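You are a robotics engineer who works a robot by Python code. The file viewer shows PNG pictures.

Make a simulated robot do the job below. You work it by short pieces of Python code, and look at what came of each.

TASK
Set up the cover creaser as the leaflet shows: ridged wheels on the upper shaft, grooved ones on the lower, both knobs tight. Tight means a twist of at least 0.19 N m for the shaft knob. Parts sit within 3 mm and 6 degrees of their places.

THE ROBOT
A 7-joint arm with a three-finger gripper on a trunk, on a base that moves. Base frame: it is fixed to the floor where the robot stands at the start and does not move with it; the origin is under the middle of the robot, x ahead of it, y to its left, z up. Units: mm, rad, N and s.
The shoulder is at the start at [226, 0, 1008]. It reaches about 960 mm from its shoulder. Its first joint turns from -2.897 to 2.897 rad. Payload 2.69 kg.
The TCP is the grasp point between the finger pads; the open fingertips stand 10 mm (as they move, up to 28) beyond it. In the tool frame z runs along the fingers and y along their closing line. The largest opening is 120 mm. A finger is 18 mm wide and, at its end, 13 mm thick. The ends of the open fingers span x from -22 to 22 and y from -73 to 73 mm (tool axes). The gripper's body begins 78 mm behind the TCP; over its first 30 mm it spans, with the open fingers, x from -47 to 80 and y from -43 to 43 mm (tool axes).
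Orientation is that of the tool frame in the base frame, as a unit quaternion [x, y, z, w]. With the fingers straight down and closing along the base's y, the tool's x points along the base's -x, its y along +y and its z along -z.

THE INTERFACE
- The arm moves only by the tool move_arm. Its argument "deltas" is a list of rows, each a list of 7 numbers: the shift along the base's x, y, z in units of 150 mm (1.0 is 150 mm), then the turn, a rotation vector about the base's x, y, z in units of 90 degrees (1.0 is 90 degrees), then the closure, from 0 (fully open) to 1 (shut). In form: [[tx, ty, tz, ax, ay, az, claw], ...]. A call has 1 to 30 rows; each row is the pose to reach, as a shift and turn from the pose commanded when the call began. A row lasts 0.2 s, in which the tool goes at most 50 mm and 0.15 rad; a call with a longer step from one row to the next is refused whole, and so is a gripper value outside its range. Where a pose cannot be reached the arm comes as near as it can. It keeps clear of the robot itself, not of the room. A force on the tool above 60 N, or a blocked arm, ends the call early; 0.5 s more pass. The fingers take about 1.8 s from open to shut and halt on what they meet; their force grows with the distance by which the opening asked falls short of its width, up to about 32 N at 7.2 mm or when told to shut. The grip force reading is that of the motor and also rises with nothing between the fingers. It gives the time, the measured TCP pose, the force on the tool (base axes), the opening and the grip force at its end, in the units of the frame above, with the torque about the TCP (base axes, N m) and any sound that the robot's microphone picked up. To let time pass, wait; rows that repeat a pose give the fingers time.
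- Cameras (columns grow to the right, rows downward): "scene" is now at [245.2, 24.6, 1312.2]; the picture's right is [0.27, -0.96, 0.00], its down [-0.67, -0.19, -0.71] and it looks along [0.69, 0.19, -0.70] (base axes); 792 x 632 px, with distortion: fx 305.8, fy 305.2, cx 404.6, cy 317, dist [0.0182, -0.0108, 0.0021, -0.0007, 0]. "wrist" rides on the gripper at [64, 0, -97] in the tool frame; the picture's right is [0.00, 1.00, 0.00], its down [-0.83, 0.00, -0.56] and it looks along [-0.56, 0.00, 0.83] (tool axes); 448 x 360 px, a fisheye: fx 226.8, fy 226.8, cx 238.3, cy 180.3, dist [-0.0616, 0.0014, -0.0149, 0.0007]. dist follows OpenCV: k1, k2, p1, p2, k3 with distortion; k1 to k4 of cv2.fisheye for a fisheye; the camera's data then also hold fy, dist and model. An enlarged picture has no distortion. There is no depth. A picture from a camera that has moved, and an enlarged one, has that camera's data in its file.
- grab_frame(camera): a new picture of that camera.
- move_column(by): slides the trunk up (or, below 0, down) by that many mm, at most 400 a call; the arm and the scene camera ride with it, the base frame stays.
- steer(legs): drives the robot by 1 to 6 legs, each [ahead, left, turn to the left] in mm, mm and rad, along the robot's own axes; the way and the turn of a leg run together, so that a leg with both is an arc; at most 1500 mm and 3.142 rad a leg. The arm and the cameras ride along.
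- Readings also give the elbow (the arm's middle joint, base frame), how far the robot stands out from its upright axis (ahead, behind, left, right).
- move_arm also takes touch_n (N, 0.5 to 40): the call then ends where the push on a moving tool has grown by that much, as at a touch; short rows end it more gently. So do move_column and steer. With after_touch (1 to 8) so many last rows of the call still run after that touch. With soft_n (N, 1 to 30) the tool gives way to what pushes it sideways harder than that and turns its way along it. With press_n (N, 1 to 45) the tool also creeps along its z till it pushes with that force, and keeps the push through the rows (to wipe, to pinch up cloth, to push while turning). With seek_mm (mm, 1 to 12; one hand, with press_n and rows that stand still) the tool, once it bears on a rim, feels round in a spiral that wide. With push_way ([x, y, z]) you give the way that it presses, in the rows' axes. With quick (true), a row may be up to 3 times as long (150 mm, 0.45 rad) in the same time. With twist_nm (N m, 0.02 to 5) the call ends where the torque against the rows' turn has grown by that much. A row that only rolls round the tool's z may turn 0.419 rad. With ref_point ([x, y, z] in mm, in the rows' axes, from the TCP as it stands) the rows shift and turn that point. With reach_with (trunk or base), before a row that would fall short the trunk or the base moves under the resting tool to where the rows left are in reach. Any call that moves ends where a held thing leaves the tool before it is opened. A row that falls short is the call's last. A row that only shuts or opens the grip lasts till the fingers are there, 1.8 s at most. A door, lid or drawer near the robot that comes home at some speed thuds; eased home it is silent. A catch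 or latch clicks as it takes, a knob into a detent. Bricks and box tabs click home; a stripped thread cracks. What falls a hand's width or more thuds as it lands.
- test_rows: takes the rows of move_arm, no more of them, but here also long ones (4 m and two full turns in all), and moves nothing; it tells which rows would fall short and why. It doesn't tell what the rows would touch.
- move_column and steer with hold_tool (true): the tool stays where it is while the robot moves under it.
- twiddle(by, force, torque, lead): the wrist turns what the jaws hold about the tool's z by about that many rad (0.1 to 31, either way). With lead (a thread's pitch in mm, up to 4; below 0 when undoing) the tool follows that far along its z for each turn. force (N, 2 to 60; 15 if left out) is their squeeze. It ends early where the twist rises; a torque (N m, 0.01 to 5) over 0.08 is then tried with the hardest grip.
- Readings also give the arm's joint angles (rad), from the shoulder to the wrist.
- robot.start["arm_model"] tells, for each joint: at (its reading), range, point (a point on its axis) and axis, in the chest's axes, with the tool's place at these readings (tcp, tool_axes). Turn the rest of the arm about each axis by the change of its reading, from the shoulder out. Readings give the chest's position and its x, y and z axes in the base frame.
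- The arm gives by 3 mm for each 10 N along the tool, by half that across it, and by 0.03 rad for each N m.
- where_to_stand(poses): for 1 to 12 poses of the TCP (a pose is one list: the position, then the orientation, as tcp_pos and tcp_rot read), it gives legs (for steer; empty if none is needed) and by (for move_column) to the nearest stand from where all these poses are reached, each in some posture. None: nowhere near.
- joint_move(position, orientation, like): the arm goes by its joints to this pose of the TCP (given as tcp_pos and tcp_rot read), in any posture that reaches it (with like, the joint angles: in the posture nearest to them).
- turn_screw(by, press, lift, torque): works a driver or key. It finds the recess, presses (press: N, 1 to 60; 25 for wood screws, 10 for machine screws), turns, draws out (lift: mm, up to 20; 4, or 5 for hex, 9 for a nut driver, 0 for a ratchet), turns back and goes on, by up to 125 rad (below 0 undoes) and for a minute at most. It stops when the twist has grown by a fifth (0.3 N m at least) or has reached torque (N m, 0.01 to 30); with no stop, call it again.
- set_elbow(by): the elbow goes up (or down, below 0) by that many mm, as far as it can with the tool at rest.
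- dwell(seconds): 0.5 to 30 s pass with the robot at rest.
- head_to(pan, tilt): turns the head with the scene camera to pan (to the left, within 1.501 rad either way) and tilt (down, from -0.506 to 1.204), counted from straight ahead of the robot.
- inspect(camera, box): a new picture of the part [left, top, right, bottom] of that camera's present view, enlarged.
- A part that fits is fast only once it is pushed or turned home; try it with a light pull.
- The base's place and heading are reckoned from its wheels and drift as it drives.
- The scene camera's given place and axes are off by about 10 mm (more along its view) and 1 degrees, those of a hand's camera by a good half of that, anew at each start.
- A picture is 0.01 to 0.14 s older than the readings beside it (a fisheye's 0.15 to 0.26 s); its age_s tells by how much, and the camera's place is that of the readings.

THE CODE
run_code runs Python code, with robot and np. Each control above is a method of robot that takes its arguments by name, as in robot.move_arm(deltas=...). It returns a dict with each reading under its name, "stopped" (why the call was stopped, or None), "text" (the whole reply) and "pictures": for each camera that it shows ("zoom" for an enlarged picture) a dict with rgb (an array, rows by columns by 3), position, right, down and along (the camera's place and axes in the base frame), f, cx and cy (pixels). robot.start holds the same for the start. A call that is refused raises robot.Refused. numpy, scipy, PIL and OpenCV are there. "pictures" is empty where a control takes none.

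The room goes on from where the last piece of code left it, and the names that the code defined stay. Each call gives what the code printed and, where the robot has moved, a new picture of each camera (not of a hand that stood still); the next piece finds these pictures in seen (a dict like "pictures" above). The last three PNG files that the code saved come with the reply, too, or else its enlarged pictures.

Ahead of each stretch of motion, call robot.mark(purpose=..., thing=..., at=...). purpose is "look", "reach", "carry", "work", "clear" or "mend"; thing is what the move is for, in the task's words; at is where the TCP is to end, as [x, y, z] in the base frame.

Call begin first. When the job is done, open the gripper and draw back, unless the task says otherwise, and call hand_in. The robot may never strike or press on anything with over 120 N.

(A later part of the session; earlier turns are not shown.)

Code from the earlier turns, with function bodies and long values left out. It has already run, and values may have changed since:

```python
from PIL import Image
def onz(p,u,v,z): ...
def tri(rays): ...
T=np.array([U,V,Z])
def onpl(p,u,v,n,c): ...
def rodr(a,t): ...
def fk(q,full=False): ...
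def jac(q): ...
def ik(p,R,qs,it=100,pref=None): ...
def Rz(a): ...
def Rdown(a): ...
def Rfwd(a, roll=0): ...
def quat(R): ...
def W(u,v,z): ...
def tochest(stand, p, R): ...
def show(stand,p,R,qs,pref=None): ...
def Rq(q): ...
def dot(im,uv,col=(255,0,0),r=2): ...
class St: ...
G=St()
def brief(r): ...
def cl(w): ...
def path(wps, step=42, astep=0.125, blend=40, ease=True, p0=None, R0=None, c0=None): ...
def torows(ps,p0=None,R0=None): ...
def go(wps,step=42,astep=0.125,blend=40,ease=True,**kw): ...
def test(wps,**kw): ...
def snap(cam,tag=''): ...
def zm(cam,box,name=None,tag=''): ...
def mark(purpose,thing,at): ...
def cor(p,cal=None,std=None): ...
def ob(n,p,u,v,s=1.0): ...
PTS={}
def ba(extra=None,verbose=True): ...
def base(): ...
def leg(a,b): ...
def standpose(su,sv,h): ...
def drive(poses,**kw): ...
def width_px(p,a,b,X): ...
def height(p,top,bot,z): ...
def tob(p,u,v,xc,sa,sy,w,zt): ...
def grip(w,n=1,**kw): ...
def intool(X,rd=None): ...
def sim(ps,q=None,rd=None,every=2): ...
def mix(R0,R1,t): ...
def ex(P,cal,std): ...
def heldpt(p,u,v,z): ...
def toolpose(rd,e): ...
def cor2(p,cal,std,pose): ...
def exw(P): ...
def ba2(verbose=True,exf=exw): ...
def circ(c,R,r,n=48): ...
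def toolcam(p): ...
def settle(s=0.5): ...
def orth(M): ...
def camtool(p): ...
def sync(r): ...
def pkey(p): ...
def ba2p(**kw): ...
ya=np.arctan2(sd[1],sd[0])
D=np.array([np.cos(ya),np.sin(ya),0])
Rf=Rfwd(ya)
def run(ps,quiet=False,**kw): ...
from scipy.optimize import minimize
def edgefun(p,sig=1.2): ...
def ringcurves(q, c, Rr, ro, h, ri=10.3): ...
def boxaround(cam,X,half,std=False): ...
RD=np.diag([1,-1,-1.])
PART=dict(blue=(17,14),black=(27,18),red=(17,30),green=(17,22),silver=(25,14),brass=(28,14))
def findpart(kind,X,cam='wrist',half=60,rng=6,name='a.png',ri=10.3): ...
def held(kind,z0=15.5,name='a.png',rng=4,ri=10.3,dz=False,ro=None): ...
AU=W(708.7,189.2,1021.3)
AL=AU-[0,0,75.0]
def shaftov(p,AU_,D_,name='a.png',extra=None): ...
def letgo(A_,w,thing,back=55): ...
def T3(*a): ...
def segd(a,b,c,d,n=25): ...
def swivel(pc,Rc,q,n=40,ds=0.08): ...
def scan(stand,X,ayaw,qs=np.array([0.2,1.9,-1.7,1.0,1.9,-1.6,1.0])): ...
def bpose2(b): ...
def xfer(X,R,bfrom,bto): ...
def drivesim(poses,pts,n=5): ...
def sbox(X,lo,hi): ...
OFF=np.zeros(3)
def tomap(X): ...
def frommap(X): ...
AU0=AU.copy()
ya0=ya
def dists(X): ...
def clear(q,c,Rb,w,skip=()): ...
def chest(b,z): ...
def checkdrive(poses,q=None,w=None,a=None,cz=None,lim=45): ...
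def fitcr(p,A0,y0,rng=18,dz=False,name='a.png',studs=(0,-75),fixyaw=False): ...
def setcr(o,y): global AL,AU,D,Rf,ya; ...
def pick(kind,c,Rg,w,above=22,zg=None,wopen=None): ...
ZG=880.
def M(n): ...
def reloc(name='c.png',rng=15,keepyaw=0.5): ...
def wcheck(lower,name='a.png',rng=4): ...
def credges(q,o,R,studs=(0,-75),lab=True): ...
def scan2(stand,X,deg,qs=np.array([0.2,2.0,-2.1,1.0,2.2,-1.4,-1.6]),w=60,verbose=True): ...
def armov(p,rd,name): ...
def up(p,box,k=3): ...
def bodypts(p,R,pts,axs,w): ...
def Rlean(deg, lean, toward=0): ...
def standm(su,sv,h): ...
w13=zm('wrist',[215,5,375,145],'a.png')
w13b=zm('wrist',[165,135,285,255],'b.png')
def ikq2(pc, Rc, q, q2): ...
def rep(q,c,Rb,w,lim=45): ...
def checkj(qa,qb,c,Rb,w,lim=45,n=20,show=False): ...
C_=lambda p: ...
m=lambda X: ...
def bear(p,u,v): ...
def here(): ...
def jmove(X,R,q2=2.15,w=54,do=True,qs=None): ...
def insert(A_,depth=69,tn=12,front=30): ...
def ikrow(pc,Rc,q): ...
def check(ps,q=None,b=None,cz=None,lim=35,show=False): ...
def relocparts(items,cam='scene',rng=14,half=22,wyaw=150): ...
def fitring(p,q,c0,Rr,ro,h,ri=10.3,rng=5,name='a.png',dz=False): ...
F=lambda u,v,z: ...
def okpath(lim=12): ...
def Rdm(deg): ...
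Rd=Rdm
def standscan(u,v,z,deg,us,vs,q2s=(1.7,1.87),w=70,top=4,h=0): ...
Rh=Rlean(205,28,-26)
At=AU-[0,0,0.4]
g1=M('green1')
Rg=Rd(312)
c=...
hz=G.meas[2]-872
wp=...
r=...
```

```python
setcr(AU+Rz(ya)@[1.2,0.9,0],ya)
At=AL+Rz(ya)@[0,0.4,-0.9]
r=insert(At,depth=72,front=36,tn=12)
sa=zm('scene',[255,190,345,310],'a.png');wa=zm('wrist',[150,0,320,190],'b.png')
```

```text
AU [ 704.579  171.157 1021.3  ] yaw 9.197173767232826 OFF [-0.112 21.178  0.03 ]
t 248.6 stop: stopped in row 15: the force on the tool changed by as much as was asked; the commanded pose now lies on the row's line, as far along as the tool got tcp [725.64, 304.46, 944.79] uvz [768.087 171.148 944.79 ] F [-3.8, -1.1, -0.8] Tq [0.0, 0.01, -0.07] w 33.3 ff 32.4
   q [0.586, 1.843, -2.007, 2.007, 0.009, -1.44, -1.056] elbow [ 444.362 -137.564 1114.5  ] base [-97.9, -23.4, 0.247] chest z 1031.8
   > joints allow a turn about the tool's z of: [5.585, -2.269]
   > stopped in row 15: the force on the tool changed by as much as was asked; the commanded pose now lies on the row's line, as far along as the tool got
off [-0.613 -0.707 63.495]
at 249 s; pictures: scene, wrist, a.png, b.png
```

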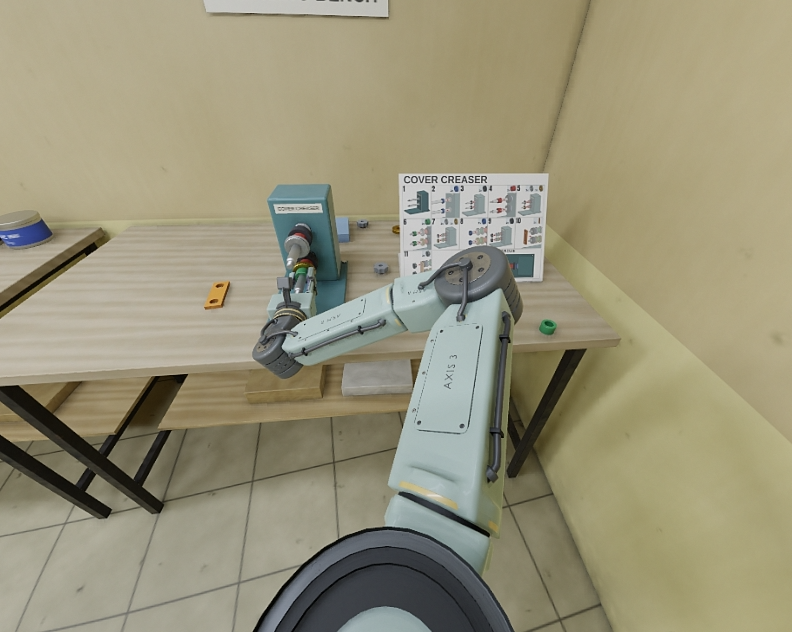

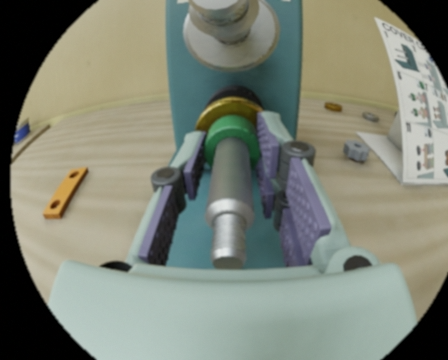

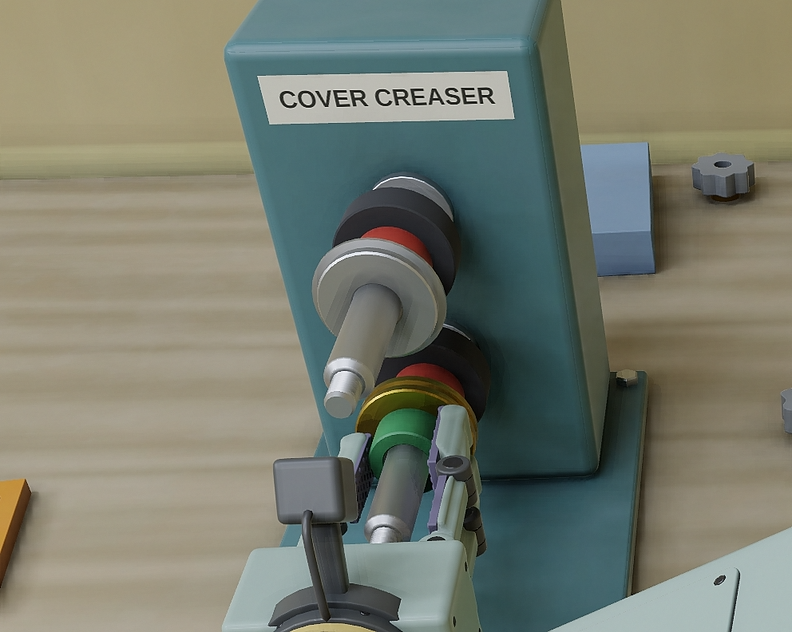

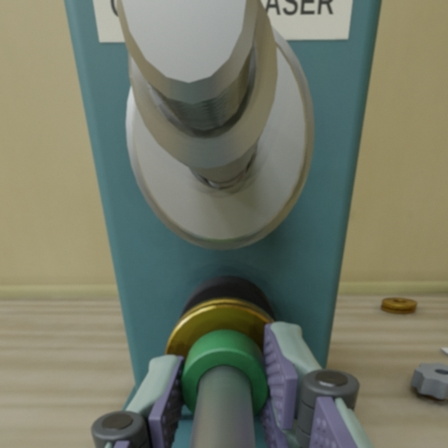

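```python
letgo(At,52,'green spacer')
g2=M('green2');Rg=Rd(255)
wp=[(F(635,70,965),mix(Rd(290),Rf,0.85),None),(F(650,-190,965),mix(Rd(275),Rf,0.25),None),([g2[0],g2[1],922],Rg,cl(52))]
q=check(path(wp+[([g2[0],g2[1],886],Rg,None)],blend=70),lim=40);test(wp,blend=70)
if okpath():
    mark('reach','green spacer',[g2[0],g2[1],885])
    r=go(wp,blend=70);settle();print(rep(*here(),52))
    c=findpart('green',g2,rng=10,half=70)
```

```text
t 250.7 stop: None tcp [609.81, 281.94, 944.4] uvz [650.1   169.496 944.4  ] F [0.4, 0.0, 0.0] Tq [0.0, -0.02, 0.0] w 52.2 ff 0.1
   q [0.614, 1.85, -2.0, 2.349, 0.003, -1.754, -1.056] elbow [ 443.325 -142.762 1118.9  ] base [-98.0, -23.5, 0.247] chest z 1034.7
   > joints allow a turn about the tool's z of: [5.585, -2.269]
rows 22 err 0.0 limit room [1.46 0.28 0.6  0.05 1.26 0.26 1.51] end q [ 1.23  1.67 -1.48  0.94  1.59 -1.7  -1.49] elbow [ 319. -294. 1073.]
  near: {('fingers', 'shaftL'): (30, 0), ('fingers', 'table'): (8, 21)}
every row is in reach
t 255.3 stop: None tcp [704.74, -291.73, 920.67] uvz [ 641.941 -411.918  920.67 ] F [0.1, -0.8, -0.6] Tq [-0.03, -0.01, -0.03] w 52.2 ff 0.0
   q [1.197, 1.696, -1.403, 0.88, 1.564, -1.78, -1.518] elbow [ 309.798 -295.328 1084.2  ] base [-98.0, -23.4, 0.247] chest z 1031.6
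   > joints allow a turn about the tool's z of: [4.538, -1.396]
{}
green at [ 638.699 -409.754  872.   ] shift [-3.323  0.292  0.   ]
at 256 s; pictures: scene, wrist, a.png
```

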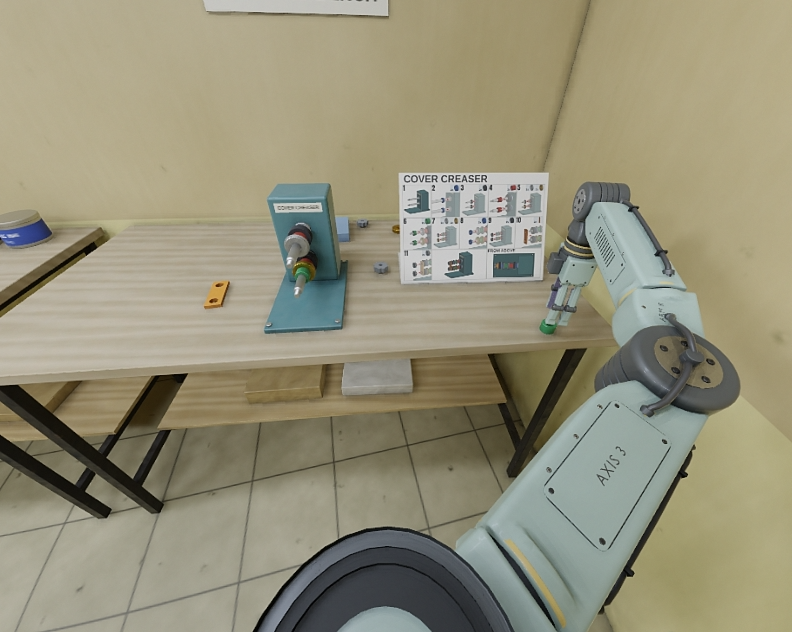

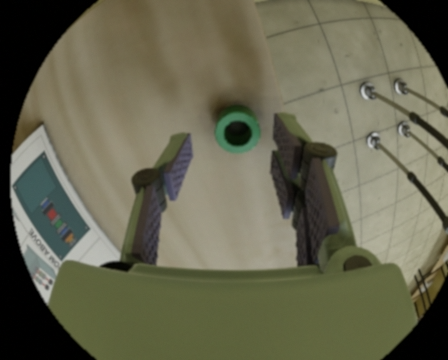

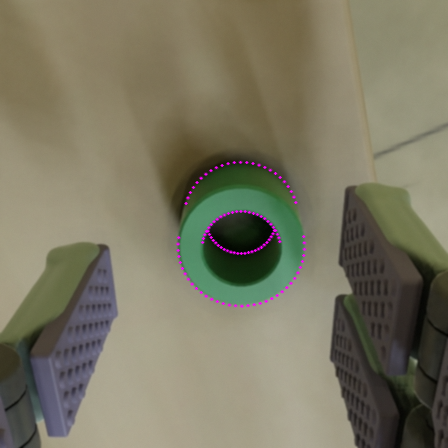

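```python
r=pick('green',c,Rg,22,above=10,zg=885);hz=G.meas[2]-872
hc=held('green',z0=hz,name='b.png')
wp=[(G.p+W(0,5,55),Rg,None),(F(670,-170,985),mix(Rd(275),Rf,0.25),None),(F(638,80,1020),mix(Rd(290),Rf,0.85),None),(AU-D*60,Rf,None)]
q=check(path(wp,blend=70),lim=40);test(wp+[(AU+D*69,Rf,None)],blend=70)
if okpath() and abs(r['width']-33)<2:
    mark('carry','green spacer',AU+D*65)
    r=go(wp,blend=70);settle();print('off',Rf.T@(G.p-AU));o,y=wcheck(False)
```

```text
down F [0.3, -0.4, 0.0] None err [-0.563  0.245  0.907]
t 257.8 stop: None tcp [700.56, -290.04, 885.9] uvz [ 638.126 -409.515  885.9  ] F [1.0, 0.3, -0.2] Tq [-0.01, 0.01, -0.01] w 33.3 ff 31.7
   q [1.239, 1.651, -1.433, 0.965, 1.557, -1.73, -1.473] elbow [ 296.555 -302.293 1065.7  ] base [-98.0, -23.5, 0.247] chest z 1032.1
   > mean force: [-0.1, -0.01, -0.06]
   > joints allow a turn about the tool's z of: [4.363, -1.396]
held green [-0.359  0.484 13.9  ]
rows 22 err 0.0 limit room [1.52 0.27 0.83 0.08 1.25 0.23 1.52] end q [ 0.71  1.88 -1.74  2.39  0.15 -1.72 -1.23] elbow [ 435. -156. 1137.]
  near: {('fingers', 'table'): (27, 0), ('fingers', 'shaftU'): (33, 21)}
every row is in reach
t 262.7 stop: None tcp [603.68, 285.19, 1024.37] uvz [ 644.642  173.78  1024.37 ] F [0.1, -0.1, 0.2] Tq [0.02, -0.01, -0.01] w 33.3 ff 32.3
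   q [0.714, 1.873, -1.719, 2.396, 0.157, -1.717, -1.239] elbow [ 421.069 -165.379 1136.8  ] base [-98.0, -23.5, 0.247] chest z 1032.4
   > joints allow a turn about the tool's z of: [5.76, -1.92]
off [  3.161  -1.243 -60.207]
creaser shift along,left 0.4 -0.1 dz 0.0 yaw 0.23 deg score 449
at 263 s; pictures: scene, wrist, b.png, a.png
```

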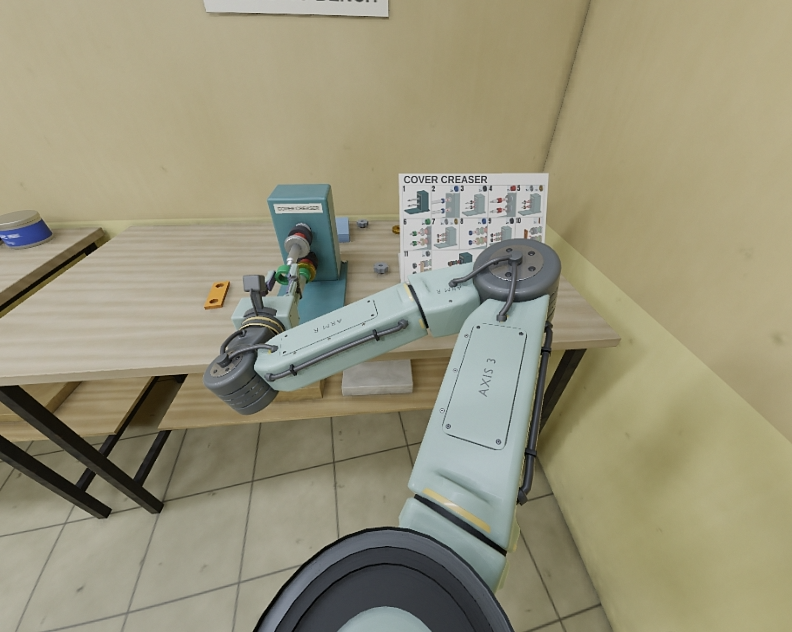

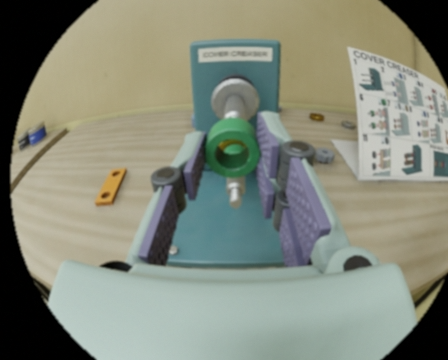

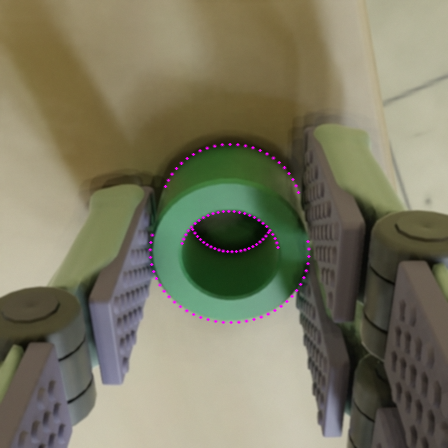

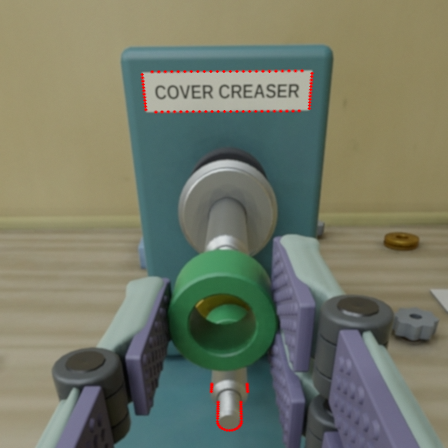

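```python
At=AU+Rz(ya)@[0,0.3,-0.3]
r=insert(At,depth=72,front=36,tn=12)
dep=(Rf.T@(G.meas-At))[2]
if 60<dep<68: letgo(At,72,'green spacer')
sa=zm('scene',[255,180,355,310],'a.png')
```

```text
t 269.1 stop: stopped in row 15: the force on the tool changed by as much as was asked; the commanded pose now lies on the row's line, as far along as the tool got tcp [725.04, 302.39, 1021.76] uvz [ 767.13   169.217 1021.76 ] F [-4.4, -1.6, 2.9] Tq [-0.02, 0.0, -0.04] w 33.3 ff 31.5
   q [0.677, 1.827, -1.772, 2.039, 0.093, -1.408, -1.269] elbow [ 431.235 -158.571 1117.9  ] base [-97.9, -23.4, 0.247] chest z 1032.6
   > joints allow a turn about the tool's z of: [6.283, -2.094]
   > stopped in row 15: the force on the tool changed by as much as was asked; the commanded pose now lies on the row's line, as far along as the tool got
off [ 0.758  1.146 62.578]
t 271.7 stop: None tcp [608.58, 285.36, 1020.08] uvz [ 649.495  173.08  1020.08 ] F [0.7, 0.1, 0.4] Tq [0.02, -0.01, 0.0] w 71.9 ff 0.0
   q [0.714, 1.852, -1.735, 2.382, 0.124, -1.71, -1.248] elbow [ 424.797 -169.504 1129.   ] base [-98.0, -23.5, 0.247] chest z 1033.9
   > joints allow a turn about the tool's z of: [5.76, -1.92]
at 272 s; pictures: scene, wrist, a.png
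```

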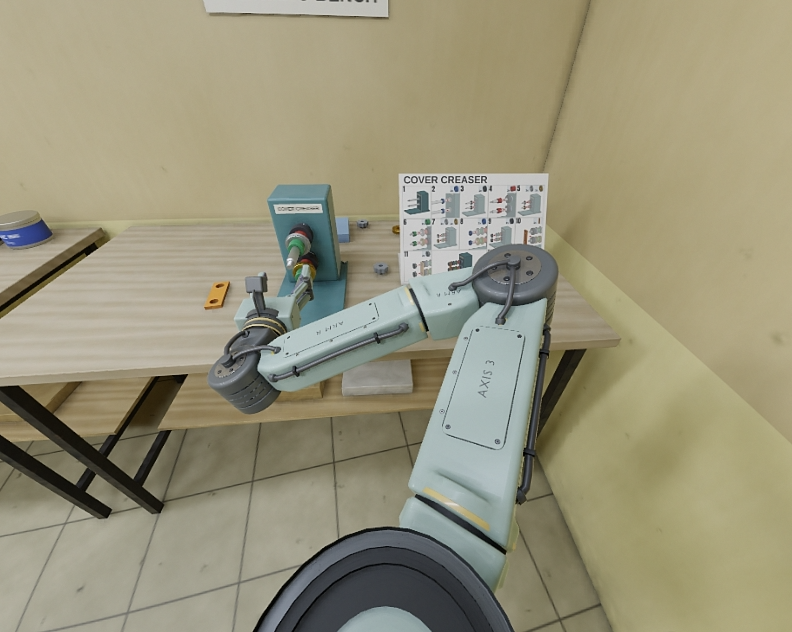

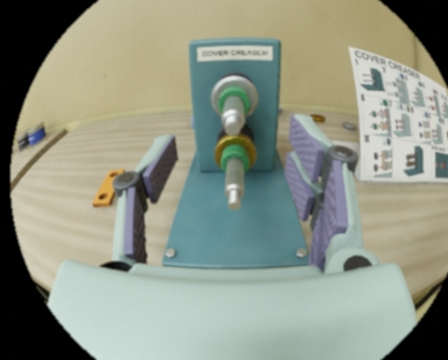

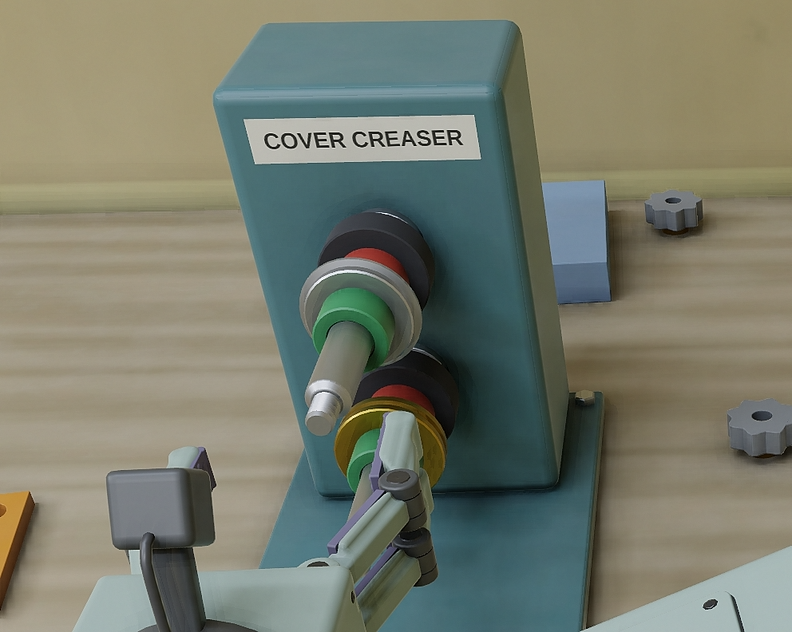

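```python
SFREE=22
for n,(u,v) in dict(silver2=(1201,-178),brass1=(1255,-76),blk4=(1167,-340),blk3=(1260,-358),blue4=(1322,-454)).items():
    print(n);standscan(u,v,880,280,(665,),(-340,-300,-260,-200,-140,-80,-20,60,140,220),q2s=(1.87,2.0,2.12),top=3)
```

```text
silver2
   (-15, 665, -300, 550, [(-15, ('elbow', 'leaflet'), np.float64(1.87)), (14, ('elbow', 'leaflet'), np.float64(2.0)), (38, ('forearm', 'leaflet'), np.float64(2.12))])
   (-17, 665, -260, 542, [(-17, ('forearm', 'leaflet'), np.float64(1.87)), (13, ('forearm', 'leaflet'), np.float64(2.0)), (34, ('forearm', 'leaflet'), np.float64(2.12))])
   (-20, 665, -200, 536, [(-20, ('forearm', 'leaflet'), np.float64(1.87)), (8, ('forearm', 'leaflet'), np.float64(2.0)), (28, ('forearm', 'leaflet'), np.float64(2.12))])
brass1
   (-16, 665, -140, 593, [(-16, ('forearm', 'leaflet'), np.float64(1.87)), (15, ('elbow', 'leaflet'), np.float64(2.0)), (43, ('forearm', 'leaflet'), np.float64(2.12))])
   (-19, 665, -80, 590, [(-19, ('forearm', 'leaflet'), np.float64(1.87)), (14, ('forearm', 'leaflet'), np.float64(2.0)), (38, ('forearm', 'leaflet'), np.float64(2.12))])
   (-20, 665, -20, 593, [(-20, ('forearm', 'leaflet'), np.float64(1.87)), (10, ('forearm', 'leaflet'), np.float64(2.0)), (34, ('forearm', 'leaflet'), np.float64(2.12))])
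blk4
   (-17, 665, -340, 502, [(-17, ('forearm', 'leaflet'), np.float64(1.87)), (1, ('forearm', 'leaflet'), np.float64(2.0)), (18, ('forearm', 'leaflet'), np.float64(2.12))])
   (-25, 665, -300, 504, [(-25, ('forearm', 'leaflet'), np.float64(1.87)), (-3, ('forearm', 'leaflet'), np.float64(2.0)), (14, ('forearm', 'leaflet'), np.float64(2.12))])
   (-27, 665, -260, 508, [(-27, ('forearm', 'leaflet'), np.float64(1.87)), (-5, ('forearm', 'leaflet'), np.float64(2.0)), (11, ('forearm', 'leaflet'), np.float64(2.12))])
blk3
   (2, 665, -340, 595, [(2, ('forearm', 'leaflet'), np.float64(1.87)), (18, ('forearm', 'leaflet'), np.float64(2.0)), (40, ('forearm', 'leaflet'), np.float64(2.12))])
   (-12, 665, -300, 598, [(-12, ('forearm', 'leaflet'), np.float64(1.87)), (12, ('forearm', 'leaflet'), np.float64(2.0)), (37, ('forearm', 'leaflet'), np.float64(2.12))])
   (-20, 665, -260, 603, [(-20, ('forearm', 'leaflet'), np.float64(1.87)), (10, ('forearm', 'leaflet'), np.float64(2.0)), (35, ('forearm', 'leaflet'), np.float64(2.12))])
blue4
   (6, 665, -340, 667, [(6, ('wrist', 'wall'), np.float64(1.87)), (7, ('wrist', 'wall'), np.float64(2.0)), (9, ('wrist', 'wall'), np.float64(2.08))])
   (-7, 665, -300, 675, [(-7, ('forearm', 'leaflet'), np.float64(1.87)), (9, ('wrist', 'wall'), np.float64(2.0)), (10, ('wrist', 'wall'), np.float64(2.06))])
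   (-19, 665, -260, 685, [(-19, ('forearm', 'leaflet'), np.float64(1.87)), (10, ('wrist', 'wall'), np.float64(2.0)), (9, ('wrist', 'wall'), np.float64(2.03))])
at 272 s; pictures: none, as the robot has not moved
```

```python
def tohigh(tgt,stand,w,thing,deg=285,du=-10,dv=-55,via=None):
    global Rh
    bP=standm(*stand);Xh=F(tgt[0]+du,tgt[1]+dv,1190);Rh=Rlean(deg,30,0)
    Xt,Rt_=xfer(Xh,Rh,bP,base());print('travel pose',m(Xt))
    wp=[(G.p-D*12+W(0,-15,55),mix(Rf,Rt_,0.15),None),(Xt,Rt_,cl(w))]
    q=check(path(wp,blend=60),lim=40);ok=okpath(18);checkdrive([bP],q,w)
    if ok:
        mark('reach',thing,F(tgt[0],tgt[1],ZG));go(wp,blend=60);checkdrive([bP]);drive([bP]);settle()
    return ok
tohigh((1201,-178),(660,-280,0),72,'ridged wheel')
def relocw(items,rng=22):
    relocparts(items,cam='wrist',rng=rng,half=35,wyaw=120)
relocw([('silver2','silver'),('brass1','brass')])
```

```text
travel pose [ 657.799  109.788 1190.   ]
rows 15 err 0.0 limit room [2.07 0.19 0.91 0.18 1.26 0.19 1.74] end q [ 0.79  1.97 -0.95  1.61  1.6  -1.81 -0.92] elbow [ 401. -172. 1193.]
  near: {}
  drive near: {('fingers', 'leaflet'): (26, np.float64(0.75))} base u max 434 v min -280
t 275.0 stop: None tcp [622.99, 206.76, 1189.29] uvz [ 649.758   93.17  1189.29 ] F [0.0, -0.1, 0.4] Tq [-0.01, 0.02, 0.0] w 71.9 ff 0.1
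   q [0.745, 1.906, -0.894, 1.618, 1.534, -1.887, -0.92] elbow [ 401.37  -173.214 1174.4  ] base [-98.0, -23.5, 0.247] chest z 1032.4
   > joints allow a turn about the tool's z of: [3.84, -2.094]
  drive near: {('fingers', 'leaflet'): (23, np.float64(0.75)), ('elbow', 'leaflet'): (41, np.float64(1.0))} base u max 434 v min -280
legs [[ 511.236 -294.158   -0.099]]
t 278.6 stop: None tcp [1198.91, -59.29, 1188.26] uvz [1169.463 -270.662 1188.26 ] F [0.2, 0.2, -0.2] Tq [-0.01, 0.02, -0.01] w 71.9 ff 0.0
   q [0.745, 1.908, -0.894, 1.618, 1.532, -1.887, -0.922] elbow [ 893.223 -509.326 1172.   ] base [455.2, -212.8, 0.145] chest z 1033.0
silver at [1188.767 -194.028  864.   ] shift [ 1.61  17.434  0.   ]
brass at [1239.53  -119.467  864.   ] shift [-4.425 -8.417  0.   ]
OFF [-0.112 21.178  0.03 ] -> [-3.193  6.522  0.052] res [  1.21   12.903  -1.21  -12.903]
AU [ 710.611  186.83  1021.3  ] yaw 7.9361144330105065 OFF [-3.193  6.522  0.052]
at 279 s; pictures: scene, wrist, t.png, a.png
```

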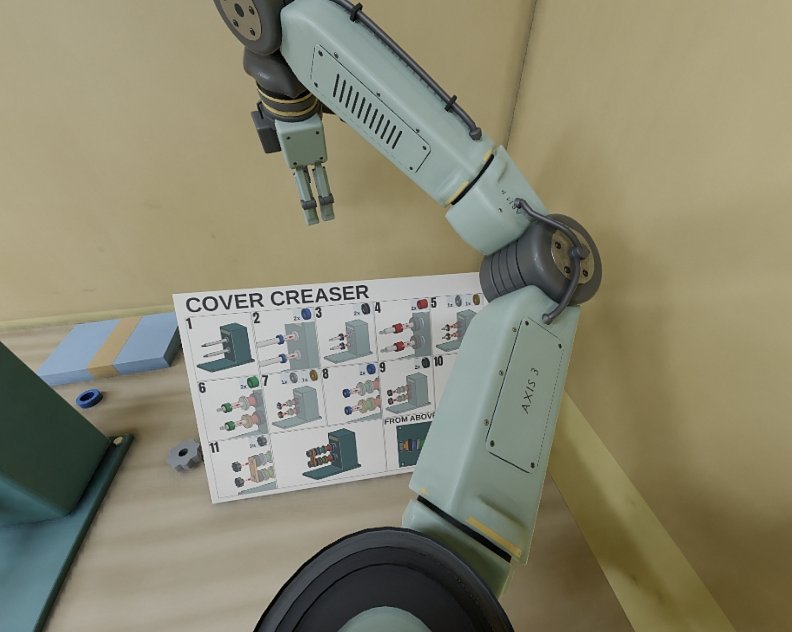

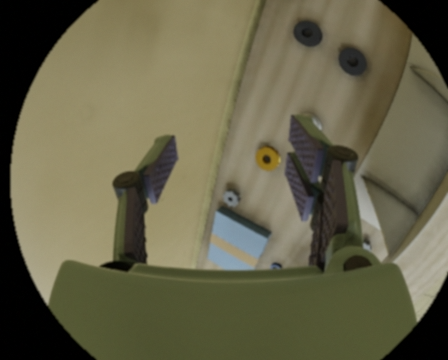

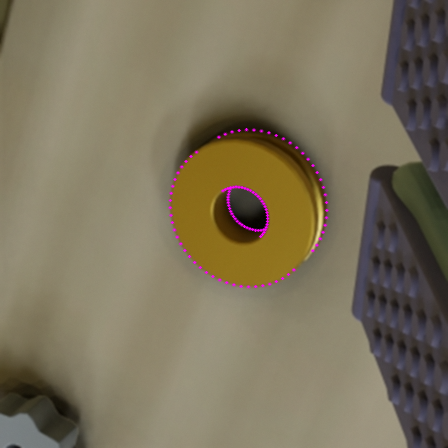

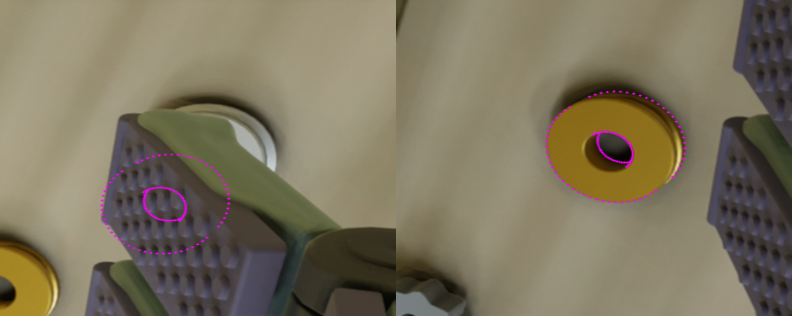

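```python
OFF[:]=[1.963,0.487,0.0044];OFF[:2]+=(T.T@[-7,6.5,0])[:2]
for n,k,p in (('silver2','silver',w13b),('brass1','brass',w13b),('blk3','black',w13),('blue4','blue',w13)):
    X=M(n);X[2]=850+PART[k][1];c=fitring(p,C_(p),X,RD,*PART[k],rng=6,name=None);PTS[n]=tomap(c)[0];print(n,T@PTS[n])
OFF[:]=[-0.112,21.178,0.03]
relocw([('brass1','brass'),('blk3','black')])
c=findpart('black',M('blk4'),rng=10,half=35,name='b.png');PTS['blk4']=tomap(c)[0];print(T@PTS['blk4'])
Sg=snap('scene');print('TL',m(onz(C_(Sg),173,294,1114)),'knob1',m(onz(C_(Sg),183,453,873)))
```

```text
silver2 [1201.815 -178.74   864.   ]
brass1 [1254.427  -76.737  864.   ]
blk3 [1262.849 -359.399  868.   ]
blue4 [1323.874 -454.878  864.   ]
brass at [1239.533 -119.473  864.   ] shift [-2.544 -8.479  0.   ]
black at [1237.07  -401.853  868.   ] shift [-4.947 -8.072  0.   ]
OFF [-0.112 21.178  0.03 ] -> [-0.313 26.783  0.036] res [ 0.353 -0.129 -0.353  0.129]
AU [ 703.486  166.27  1021.3  ] yaw 8.817256404150923 OFF [-0.313 26.783  0.036]
black at [1142.465 -378.016  868.   ] shift [0.179 1.677 0.   ]
[1167.118 -338.817  868.   ]
TL [1032.455  -55.646 1114.   ] knob1 [956.157   4.618 873.   ]
at 279 s; pictures: t.png, a.png, b.png
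```

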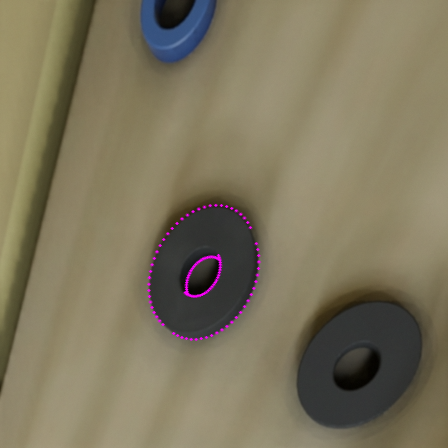

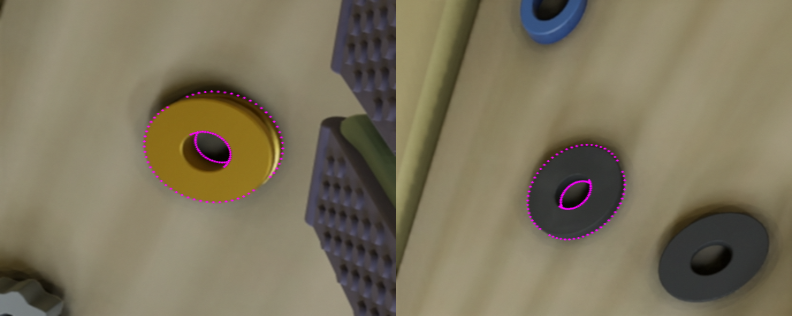

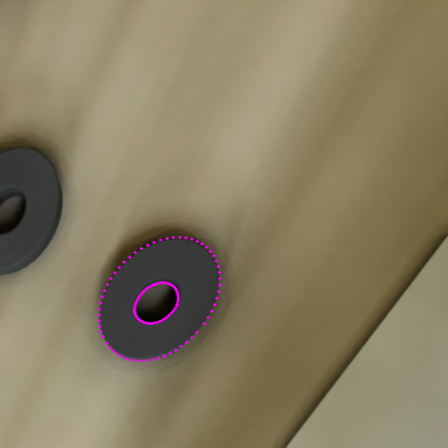

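```python
s2=M('silver2');Rg=Rd(285)
X=np.array([s2[0],s2[1],910])+W(-1,-1,0)
r=jmove(X,Rg,2.16,w=72);settle()
c=findpart('silver',s2,rng=8,half=70);print('in tool',G.R.T@(c-G.p))
```

```text
like [ 0.57  2.16 -1.91  1.56  2.19 -1.3  -1.03] e0.0
  joint near: {('elbow', 'leaflet'): (42, 0.1), ('fingers', 'table'): (32, 1.0)}
t 281.2 stop: None tcp [1202.91, -6.8, 910.89] uvz [1182.695 -219.71   910.89 ] F [-0.2, 0.1, -0.2] Tq [0.0, 0.01, -0.01] w 71.9 ff 0.2
   q [0.599, 2.079, -1.812, 1.562, 2.094, -1.365, -0.984] elbow [ 916.936 -456.592 1202.2  ] base [455.6, -213.0, 0.145] chest z 1032.8
  now near {('forearm', 'leaflet'): 37}
silver at [1181.991 -217.089  864.   ] shift [-0.95   2.212  0.   ]
in tool [-2.664  0.298 47.353]
at 282 s; pictures: scene, wrist, a.png
```

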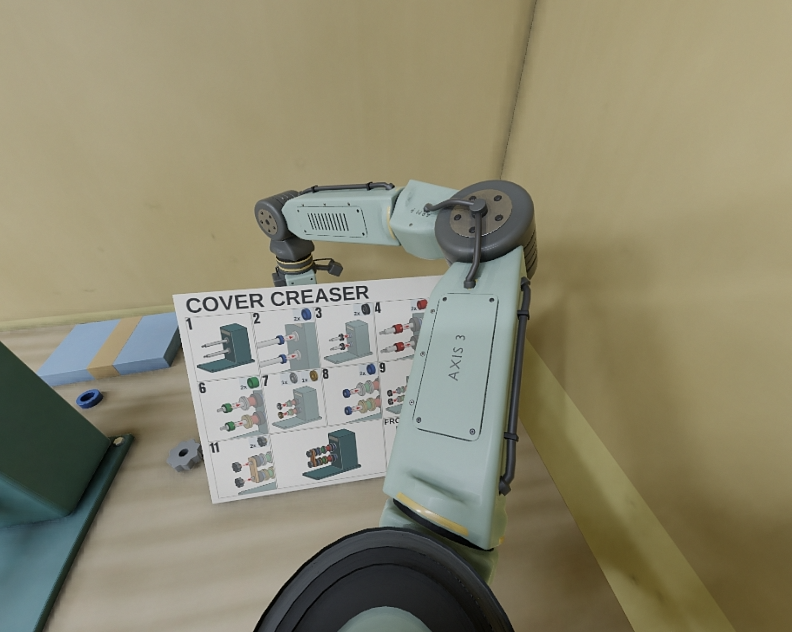

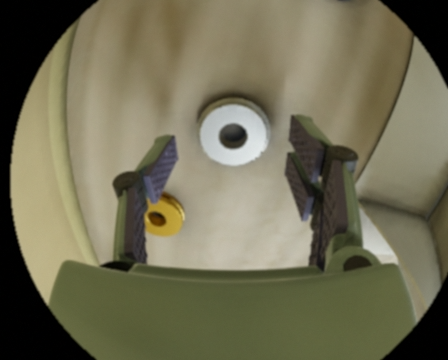

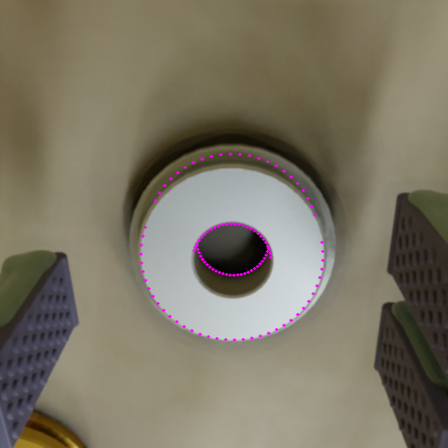

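```python
r=jmove(np.array([c[0],c[1],879.3]),Rg,2.16,w=72)
print('err',T@(G.p-[c[0],c[1],879.3]))
r=grip(42);hz=G.meas[2]-864
hc=held('silver',z0=hz)
```

```text
like [ 0.53  2.16 -1.99  1.58  2.2  -1.21 -1.03] e0.0
  joint near: {('fingers', 'table'): (1, 1.0), ('forearm', 'leaflet'): (37, 0.0), ('knuckles', 'table'): (36, 1.0)}
t 282.6 stop: None tcp [1202.54, -5.3, 879.67] uvz [1182.596 -218.168  879.67 ] F [-1.0, 0.8, -0.3] Tq [-0.01, 0.0, 0.0] w 71.9 ff 0.1
   q [0.6, 1.981, -1.777, 1.58, 1.99, -1.377, -0.935] elbow [ 928.273 -468.69  1169.4  ] base [455.6, -212.9, 0.145] chest z 1032.9
  now near {('forearm', 'leaflet'): 10, ('elbow', 'leaflet'): 18}
err [ 0.601 -1.083  0.374]
t 283.6 stop: None tcp [1202.12, -5.58, 879.77] uvz [1182.133 -218.369  879.77 ] F [-0.4, -0.4, -0.1] Tq [-0.01, -0.02, 0.0] w 52.8 ff 31.4
   q [0.602, 1.983, -1.777, 1.583, 1.988, -1.377, -0.934] elbow [ 926.759 -467.504 1170.2  ] base [455.6, -213.0, 0.145] chest z 1032.8
   > mean force: [-0.52, 0.02, 0.31]
   > joints allow a turn about the tool's z of: [4.014, -2.094]
held silver [ 0.842  0.413 15.767]
at 284 s; pictures: scene, wrist, a.png
```

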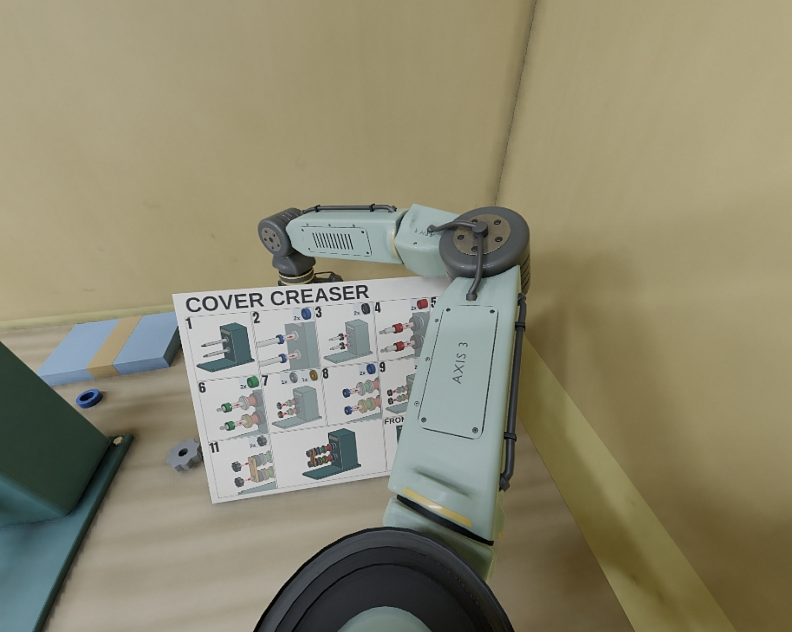

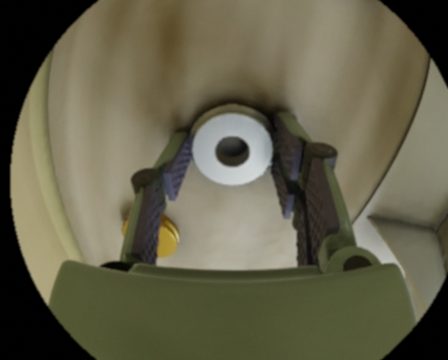

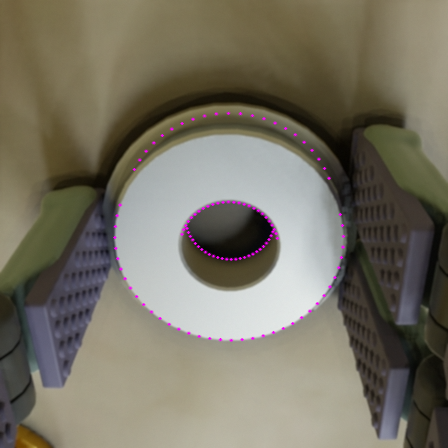

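```python
Xh=F(1195,-215,1200);Rh=Rlean(290,30,0)
for q2 in (1.87,2.0,2.13):
    qn,cc,Rb=here();qp,e=ikq2(Rb.T@(Xh-cc),Rb.T@Rh,qn,q2);print(np.round(qp,2));checkj(qn,qp,cc,Rb,53,n=40)
    print('  first steps',[np.round(m(cc+Rb@fk(qn+(qp-qn)*t)[0])-m(G.p)) for t in (0.05,0.1,0.25)])
wp=[(G.p+W(5,0,120),Rlean(287,5,0),None),(Xh,Rh,None)]
q=check(path(wp),lim=45,show=True)
```

```text
[ 0.64  1.87 -0.83  1.57  1.44 -1.99 -1.01]
  joint near: {('fingers', 'table'): (2, 0.0), ('knuckles', 'table'): (37, 0.0), ('forearm', 'leaflet'): (10, 0.0), ('elbow', 'leaflet'): (14, 0.5)}
  first steps [array([ 4.,  6., 15.]), array([ 5., 10., 30.]), array([10., 20., 77.])]
[ 0.75  2.   -0.96  1.57  1.61 -1.82 -1.  ]
  joint near: {('fingers', 'table'): (2, 0.0), ('knuckles', 'table'): (37, 0.0), ('forearm', 'leaflet'): (10, 0.0), ('elbow', 'leaflet'): (18, 0.0)}
  first steps [array([ 4.,  3., 15.]), array([ 7.,  5., 30.]), array([13.,  8., 77.])]
[ 0.84  2.13 -1.07  1.57  1.76 -1.67 -1.02]
  joint near: {('fingers', 'table'): (2, 0.0), ('knuckles', 'table'): (37, 0.0), ('forearm', 'leaflet'): (10, 0.0), ('elbow', 'leaflet'): (18, 0.0)}
  first steps [array([ 5.,  1., 16.]), array([ 8.,  1., 31.]), array([15., -2., 79.])]
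0 [1202. -178.  900.] elbow [ 953. -441. 1171.] [ 0.62  1.98 -1.71  1.59  1.97 -1.43 -0.93]
3 [1205. -182. 1024.] elbow [ 937. -450. 1190.] [ 0.67  2.01 -1.42  1.54  1.9  -1.63 -0.95]
6 [1198. -205. 1145.] elbow [ 916. -471. 1201.] [ 0.75  2.01 -1.1   1.58  1.71 -1.75 -0.97]
rows 9 err 0.0 limit room [2.1  0.14 0.85 0.98 0.89 0.21 2.  ] end q [ 0.76  2.02 -0.98  1.57  1.63 -1.8  -1.01] elbow [ 911. -473. 1207.]
  near: {('fingers', 'table'): (22, 0), ('forearm', 'leaflet'): (14, 0), ('elbow', 'leaflet'): (20, 0)}
at 284 s; pictures: none, as the robot has not moved
```

```python
def backR(front,lower,stand=(140,-70,0.15),w=53):
    bR=standm(*stand);checkdrive([bR],w=w);drive([bR])
    o,y=reloc('b.png',rng=22);setcr(o+D*1.5,y+np.radians(0.15))
    A_=AL if lower else AU
    wp=[(A_-D*(front+42)+W(0,-55,30),mix(G.R,Rf,0.85),None),(A_-D*(front+27),Rf,None)]
    q=check(path(wp,blend=70),lim=40)
    if okpath(18):
        go(wp,blend=70);settle();print('off',Rf.T@(G.p-A_));return wcheck(lower)
mark('carry','ridged wheel',AU+D*48)
r=jmove(Xh,Rh,2.05,w=53)
hc=held('silver',z0=hz,name=None)
o,y=backR(30,False);hc=held('silver',z0=hz,name='c.png')
```

```text
like [ 0.79  2.05 -1.    1.57  1.67 -1.76 -1.01] e0.0
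  joint near: {('fingers', 'table'): (2, 0.0), ('knuckles', 'table'): (37, 0.0), ('forearm', 'leaflet'): (10, 0.0), ('elbow', 'leaflet'): (18, 0.0)}
t 285.4 stop: None tcp [1201.37, -42.69, 1200.3] uvz [1174.823 -254.76  1200.3  ] F [0.7, 0.5, -1.1] Tq [-0.02, 0.02, 0.0] w 52.8 ff 31.8
   q [0.836, 2.129, -1.073, 1.562, 1.756, -1.667, -1.025] elbow [ 853.473 -503.799 1241.3  ] base [455.6, -212.9, 0.145] chest z 1034.1
  now near {}
held silver [ 0.989  0.466 15.767]
  drive near: {('fingers', 'leaflet'): (43, np.float64(0.3))} base u max 433 v min -278
legs [[-501.744  213.009    0.147]]
t 288.8 stop: None tcp [638.15, 161.73, 1199.13] uvz [ 656.704   46.167 1199.13 ] F [-0.5, 0.1, -2.1] Tq [0.0, 0.01, 0.02] w 52.8 ff 31.9
   q [0.836, 2.129, -1.075, 1.562, 1.758, -1.667, -1.026] elbow [ 371.182 -246.12  1238.4  ] base [-78.9, -105.5, 0.288] chest z 1032.7
creaser shift along,left -1.4 17.1 dz 0.0 yaw -0.93 deg score 374
AU [ 704.047  183.34  1021.3  ] yaw 8.035765368585732 OFF [ 2.447 11.253  0.05 ]
rows 14 err 0.0 limit room [2.05 0.08 0.76 0.28 1.19 0.16 1.84] end q [ 0.41  1.94 -1.8   2.21  0.29 -1.85 -1.16] elbow [ 486. -144. 1154.]
  near: {('fingers', 'shaftU'): (32, 12)}
t 292.0 stop: None tcp [606.1, 297.95, 1021.28] uvz [ 649.283  185.91  1021.28 ] F [0.7, 0.4, -0.9] Tq [0.01, 0.06, -0.01] w 52.8 ff 32.0
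   q [0.405, 1.953, -1.808, 2.206, 0.305, -1.833, -1.138] elbow [ 463.757 -139.326 1158.6  ] base [-79.3, -105.4, 0.288] chest z 1033.2
   > joints allow a turn about the tool's z of: [5.585, -1.92]
off [  0.243  -0.334 -54.955]
creaser shift along,left -5.0 -4.9 dz 0.0 yaw 1.52 deg score 254
held silver [ 0.775  0.54  15.767]
at 293 s; pictures: scene, wrist, b.png, a.png, c.png
```

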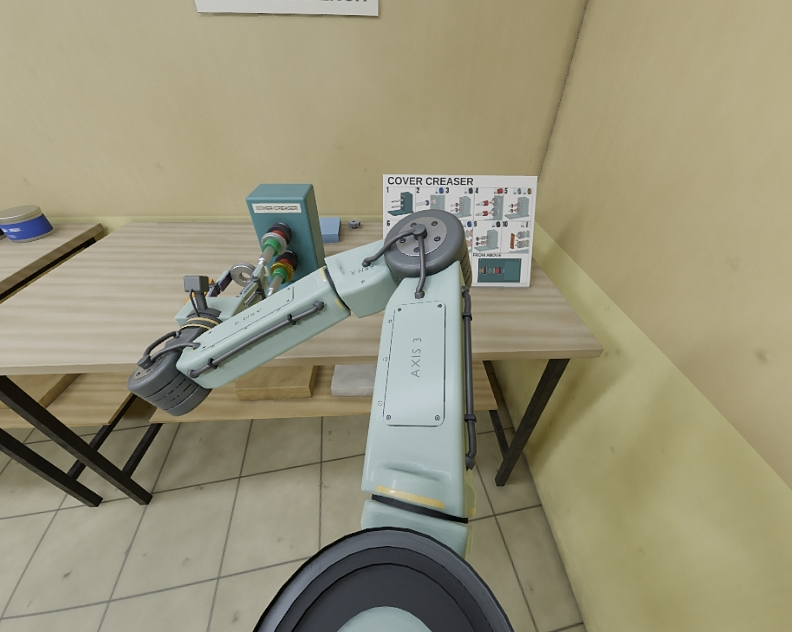

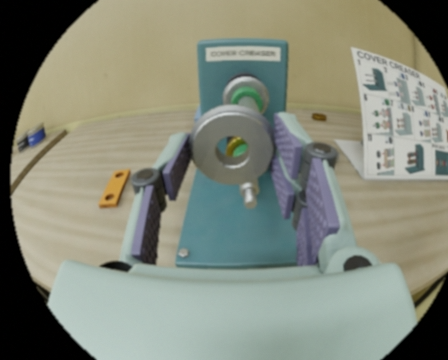

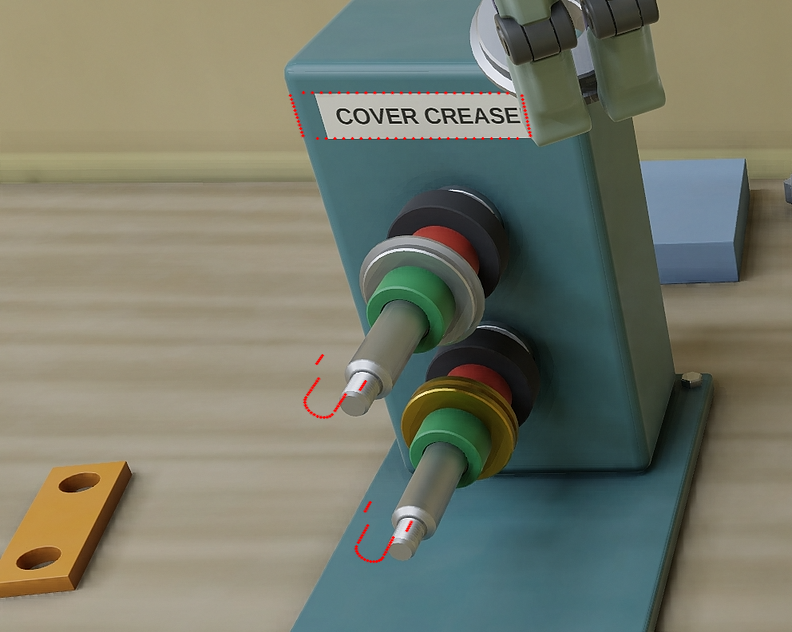

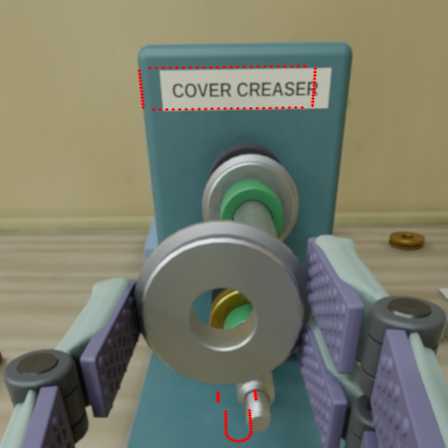

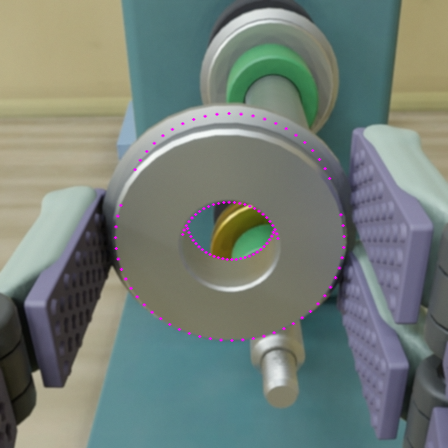

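```python
def fitcr(p,A0,y0,rng=18,dz=False,name='a.png',studs=(0,-75),fixyaw=False):
    q=cor(p,None,False);f1=edgefun(p,2.5);f2=edgefun(p,1.1)
    def pose(x): R=Rz(y0+x[2]/180);return A0+Rz(y0)@[x[0],x[1],x[3] if dz else 0],R
    def sc(x,f,st,pr=0.0): return -sum(w*f(uv,nr).sum() for uv,nr,w in credges(q,*pose(x),studs=st) if len(uv))+pr*x[2]**2
    starts=[np.zeros(4)]
    if rng>2:
        g=np.arange(-rng,rng+.1,1.5);L=sorted((sc([a,b,0,0],f1,studs if p['cam']=='scene' else ()),a,b) for a in g for b in g);starts=[]
        for s_,a,b in L:
            if all(np.hypot(a-x[0],b-x[1])>4 for x in starts): starts.append(np.array([a,b,0,0.]))
            if len(starts)==4: break
    best=None
    for x in starts:
        if not fixyaw:
            b_=min((sc(x+[a,-c+b,c,0],f2,studs),a,b,c) for a in (-1,0,1) for b in (-.7,0,.7) for c in np.arange(-4,4.1,0.5));x=x+[b_[1],b_[2]-b_[3],b_[3],0]
        s=minimize(sc,x,args=(f2,studs,100 if fixyaw else 0.05),method='Nelder-Mead',options=dict(initial_simplex=x+np.vstack([np.zeros(4),np.eye(4)*0.5]),xatol=.02,fatol=.01))
        if best is None or s.fun<best.fun: best=s
    s=best;x=s.x;o,R=pose(x);G.score=-s.fun
    if name:
        im=p['rgb'].copy()
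        for uv,nr,w in credges(q,o,R,studs): dot(im,uv,(255,0,0),0.9)
        Image.fromarray(im).save(name)
    print('creaser shift along,left %.1f %.1f dz %.1f yaw %.2f deg score %.0f'%(x[0],x[1],x[3] if dz else 0,np.degrees(x[2]/180),-s.fun))
    return o,y0+x[2]/180
OFF[:]=[-0.313,26.783,0.036];setcr(frommap(AU0),ya0-OFF[2])
o,y=wcheck(False,rng=12)
```

```text
AU [ 703.492  166.246 1021.3  ] yaw 8.83179205992255 OFF [-0.313 26.783  0.036]
creaser shift along,left 1.5 2.4 dz 0.0 yaw 0.19 deg score 377
at 293 s; pictures: a.png
```

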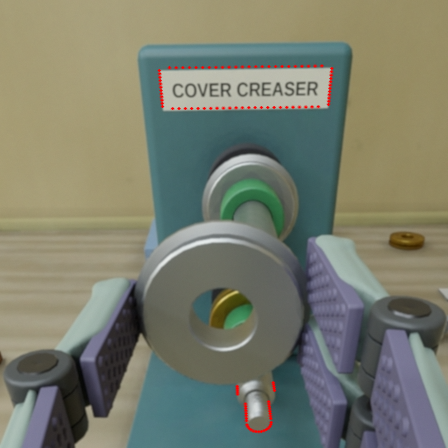

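```python
setcr(o,y-np.radians(0.2))
At=AU+Rz(ya)@[0,0.5,-1.0]
def insert(A_,depth=69,tn=12,front=30):
    r=go([(A_-D*(front+12),Rf,None),(A_+D*depth,Rf,None)],step=10,blend=6,touch_n=tn);G.dep=(Rf.T@(G.meas-A_))[2];print('off',Rf.T@(G.meas-A_),'front at %.1f'%(G.dep+front));return r
r=insert(At,depth=56,front=hz+14)
if 74<G.dep+hz+14<82: letgo(At,70,'ridged wheel')
```

```text
AU [ 705.054  168.614 1021.3  ] yaw 8.820138811664858 OFF [-1.344 24.155  0.036]
t 298.0 stop: stopped in row 14: the force on the tool changed by as much as was asked; the commanded pose now lies on the row's line, as far along as the tool got tcp [710.54, 297.43, 1021.1] uvz [ 751.981  166.904 1021.1  ] F [-1.0, -0.2, -0.6] Tq [-0.01, 0.02, 0.03] w 52.8 ff 31.6
   q [0.482, 1.88, -1.822, 1.97, 0.19, -1.548, -1.225] elbow [ 461.621 -164.75  1134.1  ] base [-79.2, -105.4, 0.288] chest z 1033.8
   > joints allow a turn about the tool's z of: [5.76, -1.92]
   > stopped in row 14: the force on the tool changed by as much as was asked; the commanded pose now lies on the row's line, as far along as the tool got
off [ 0.797  1.076 46.951] front at 76.7
t 300.0 stop: None tcp [609.8, 285.05, 1019.97] uvz [ 650.64   172.559 1019.97 ] F [-0.1, -0.7, -0.6] Tq [-0.01, -0.02, 0.01] w 70.2 ff 0.0
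   q [0.466, 1.895, -1.785, 2.239, 0.234, -1.826, -1.194] elbow [ 464.    -159.996 1142.1  ] base [-79.3, -105.4, 0.288] chest z 1035.3
   > joints allow a turn about the tool's z of: [5.585, -2.094]
at 300 s; pictures: scene, wrist
```

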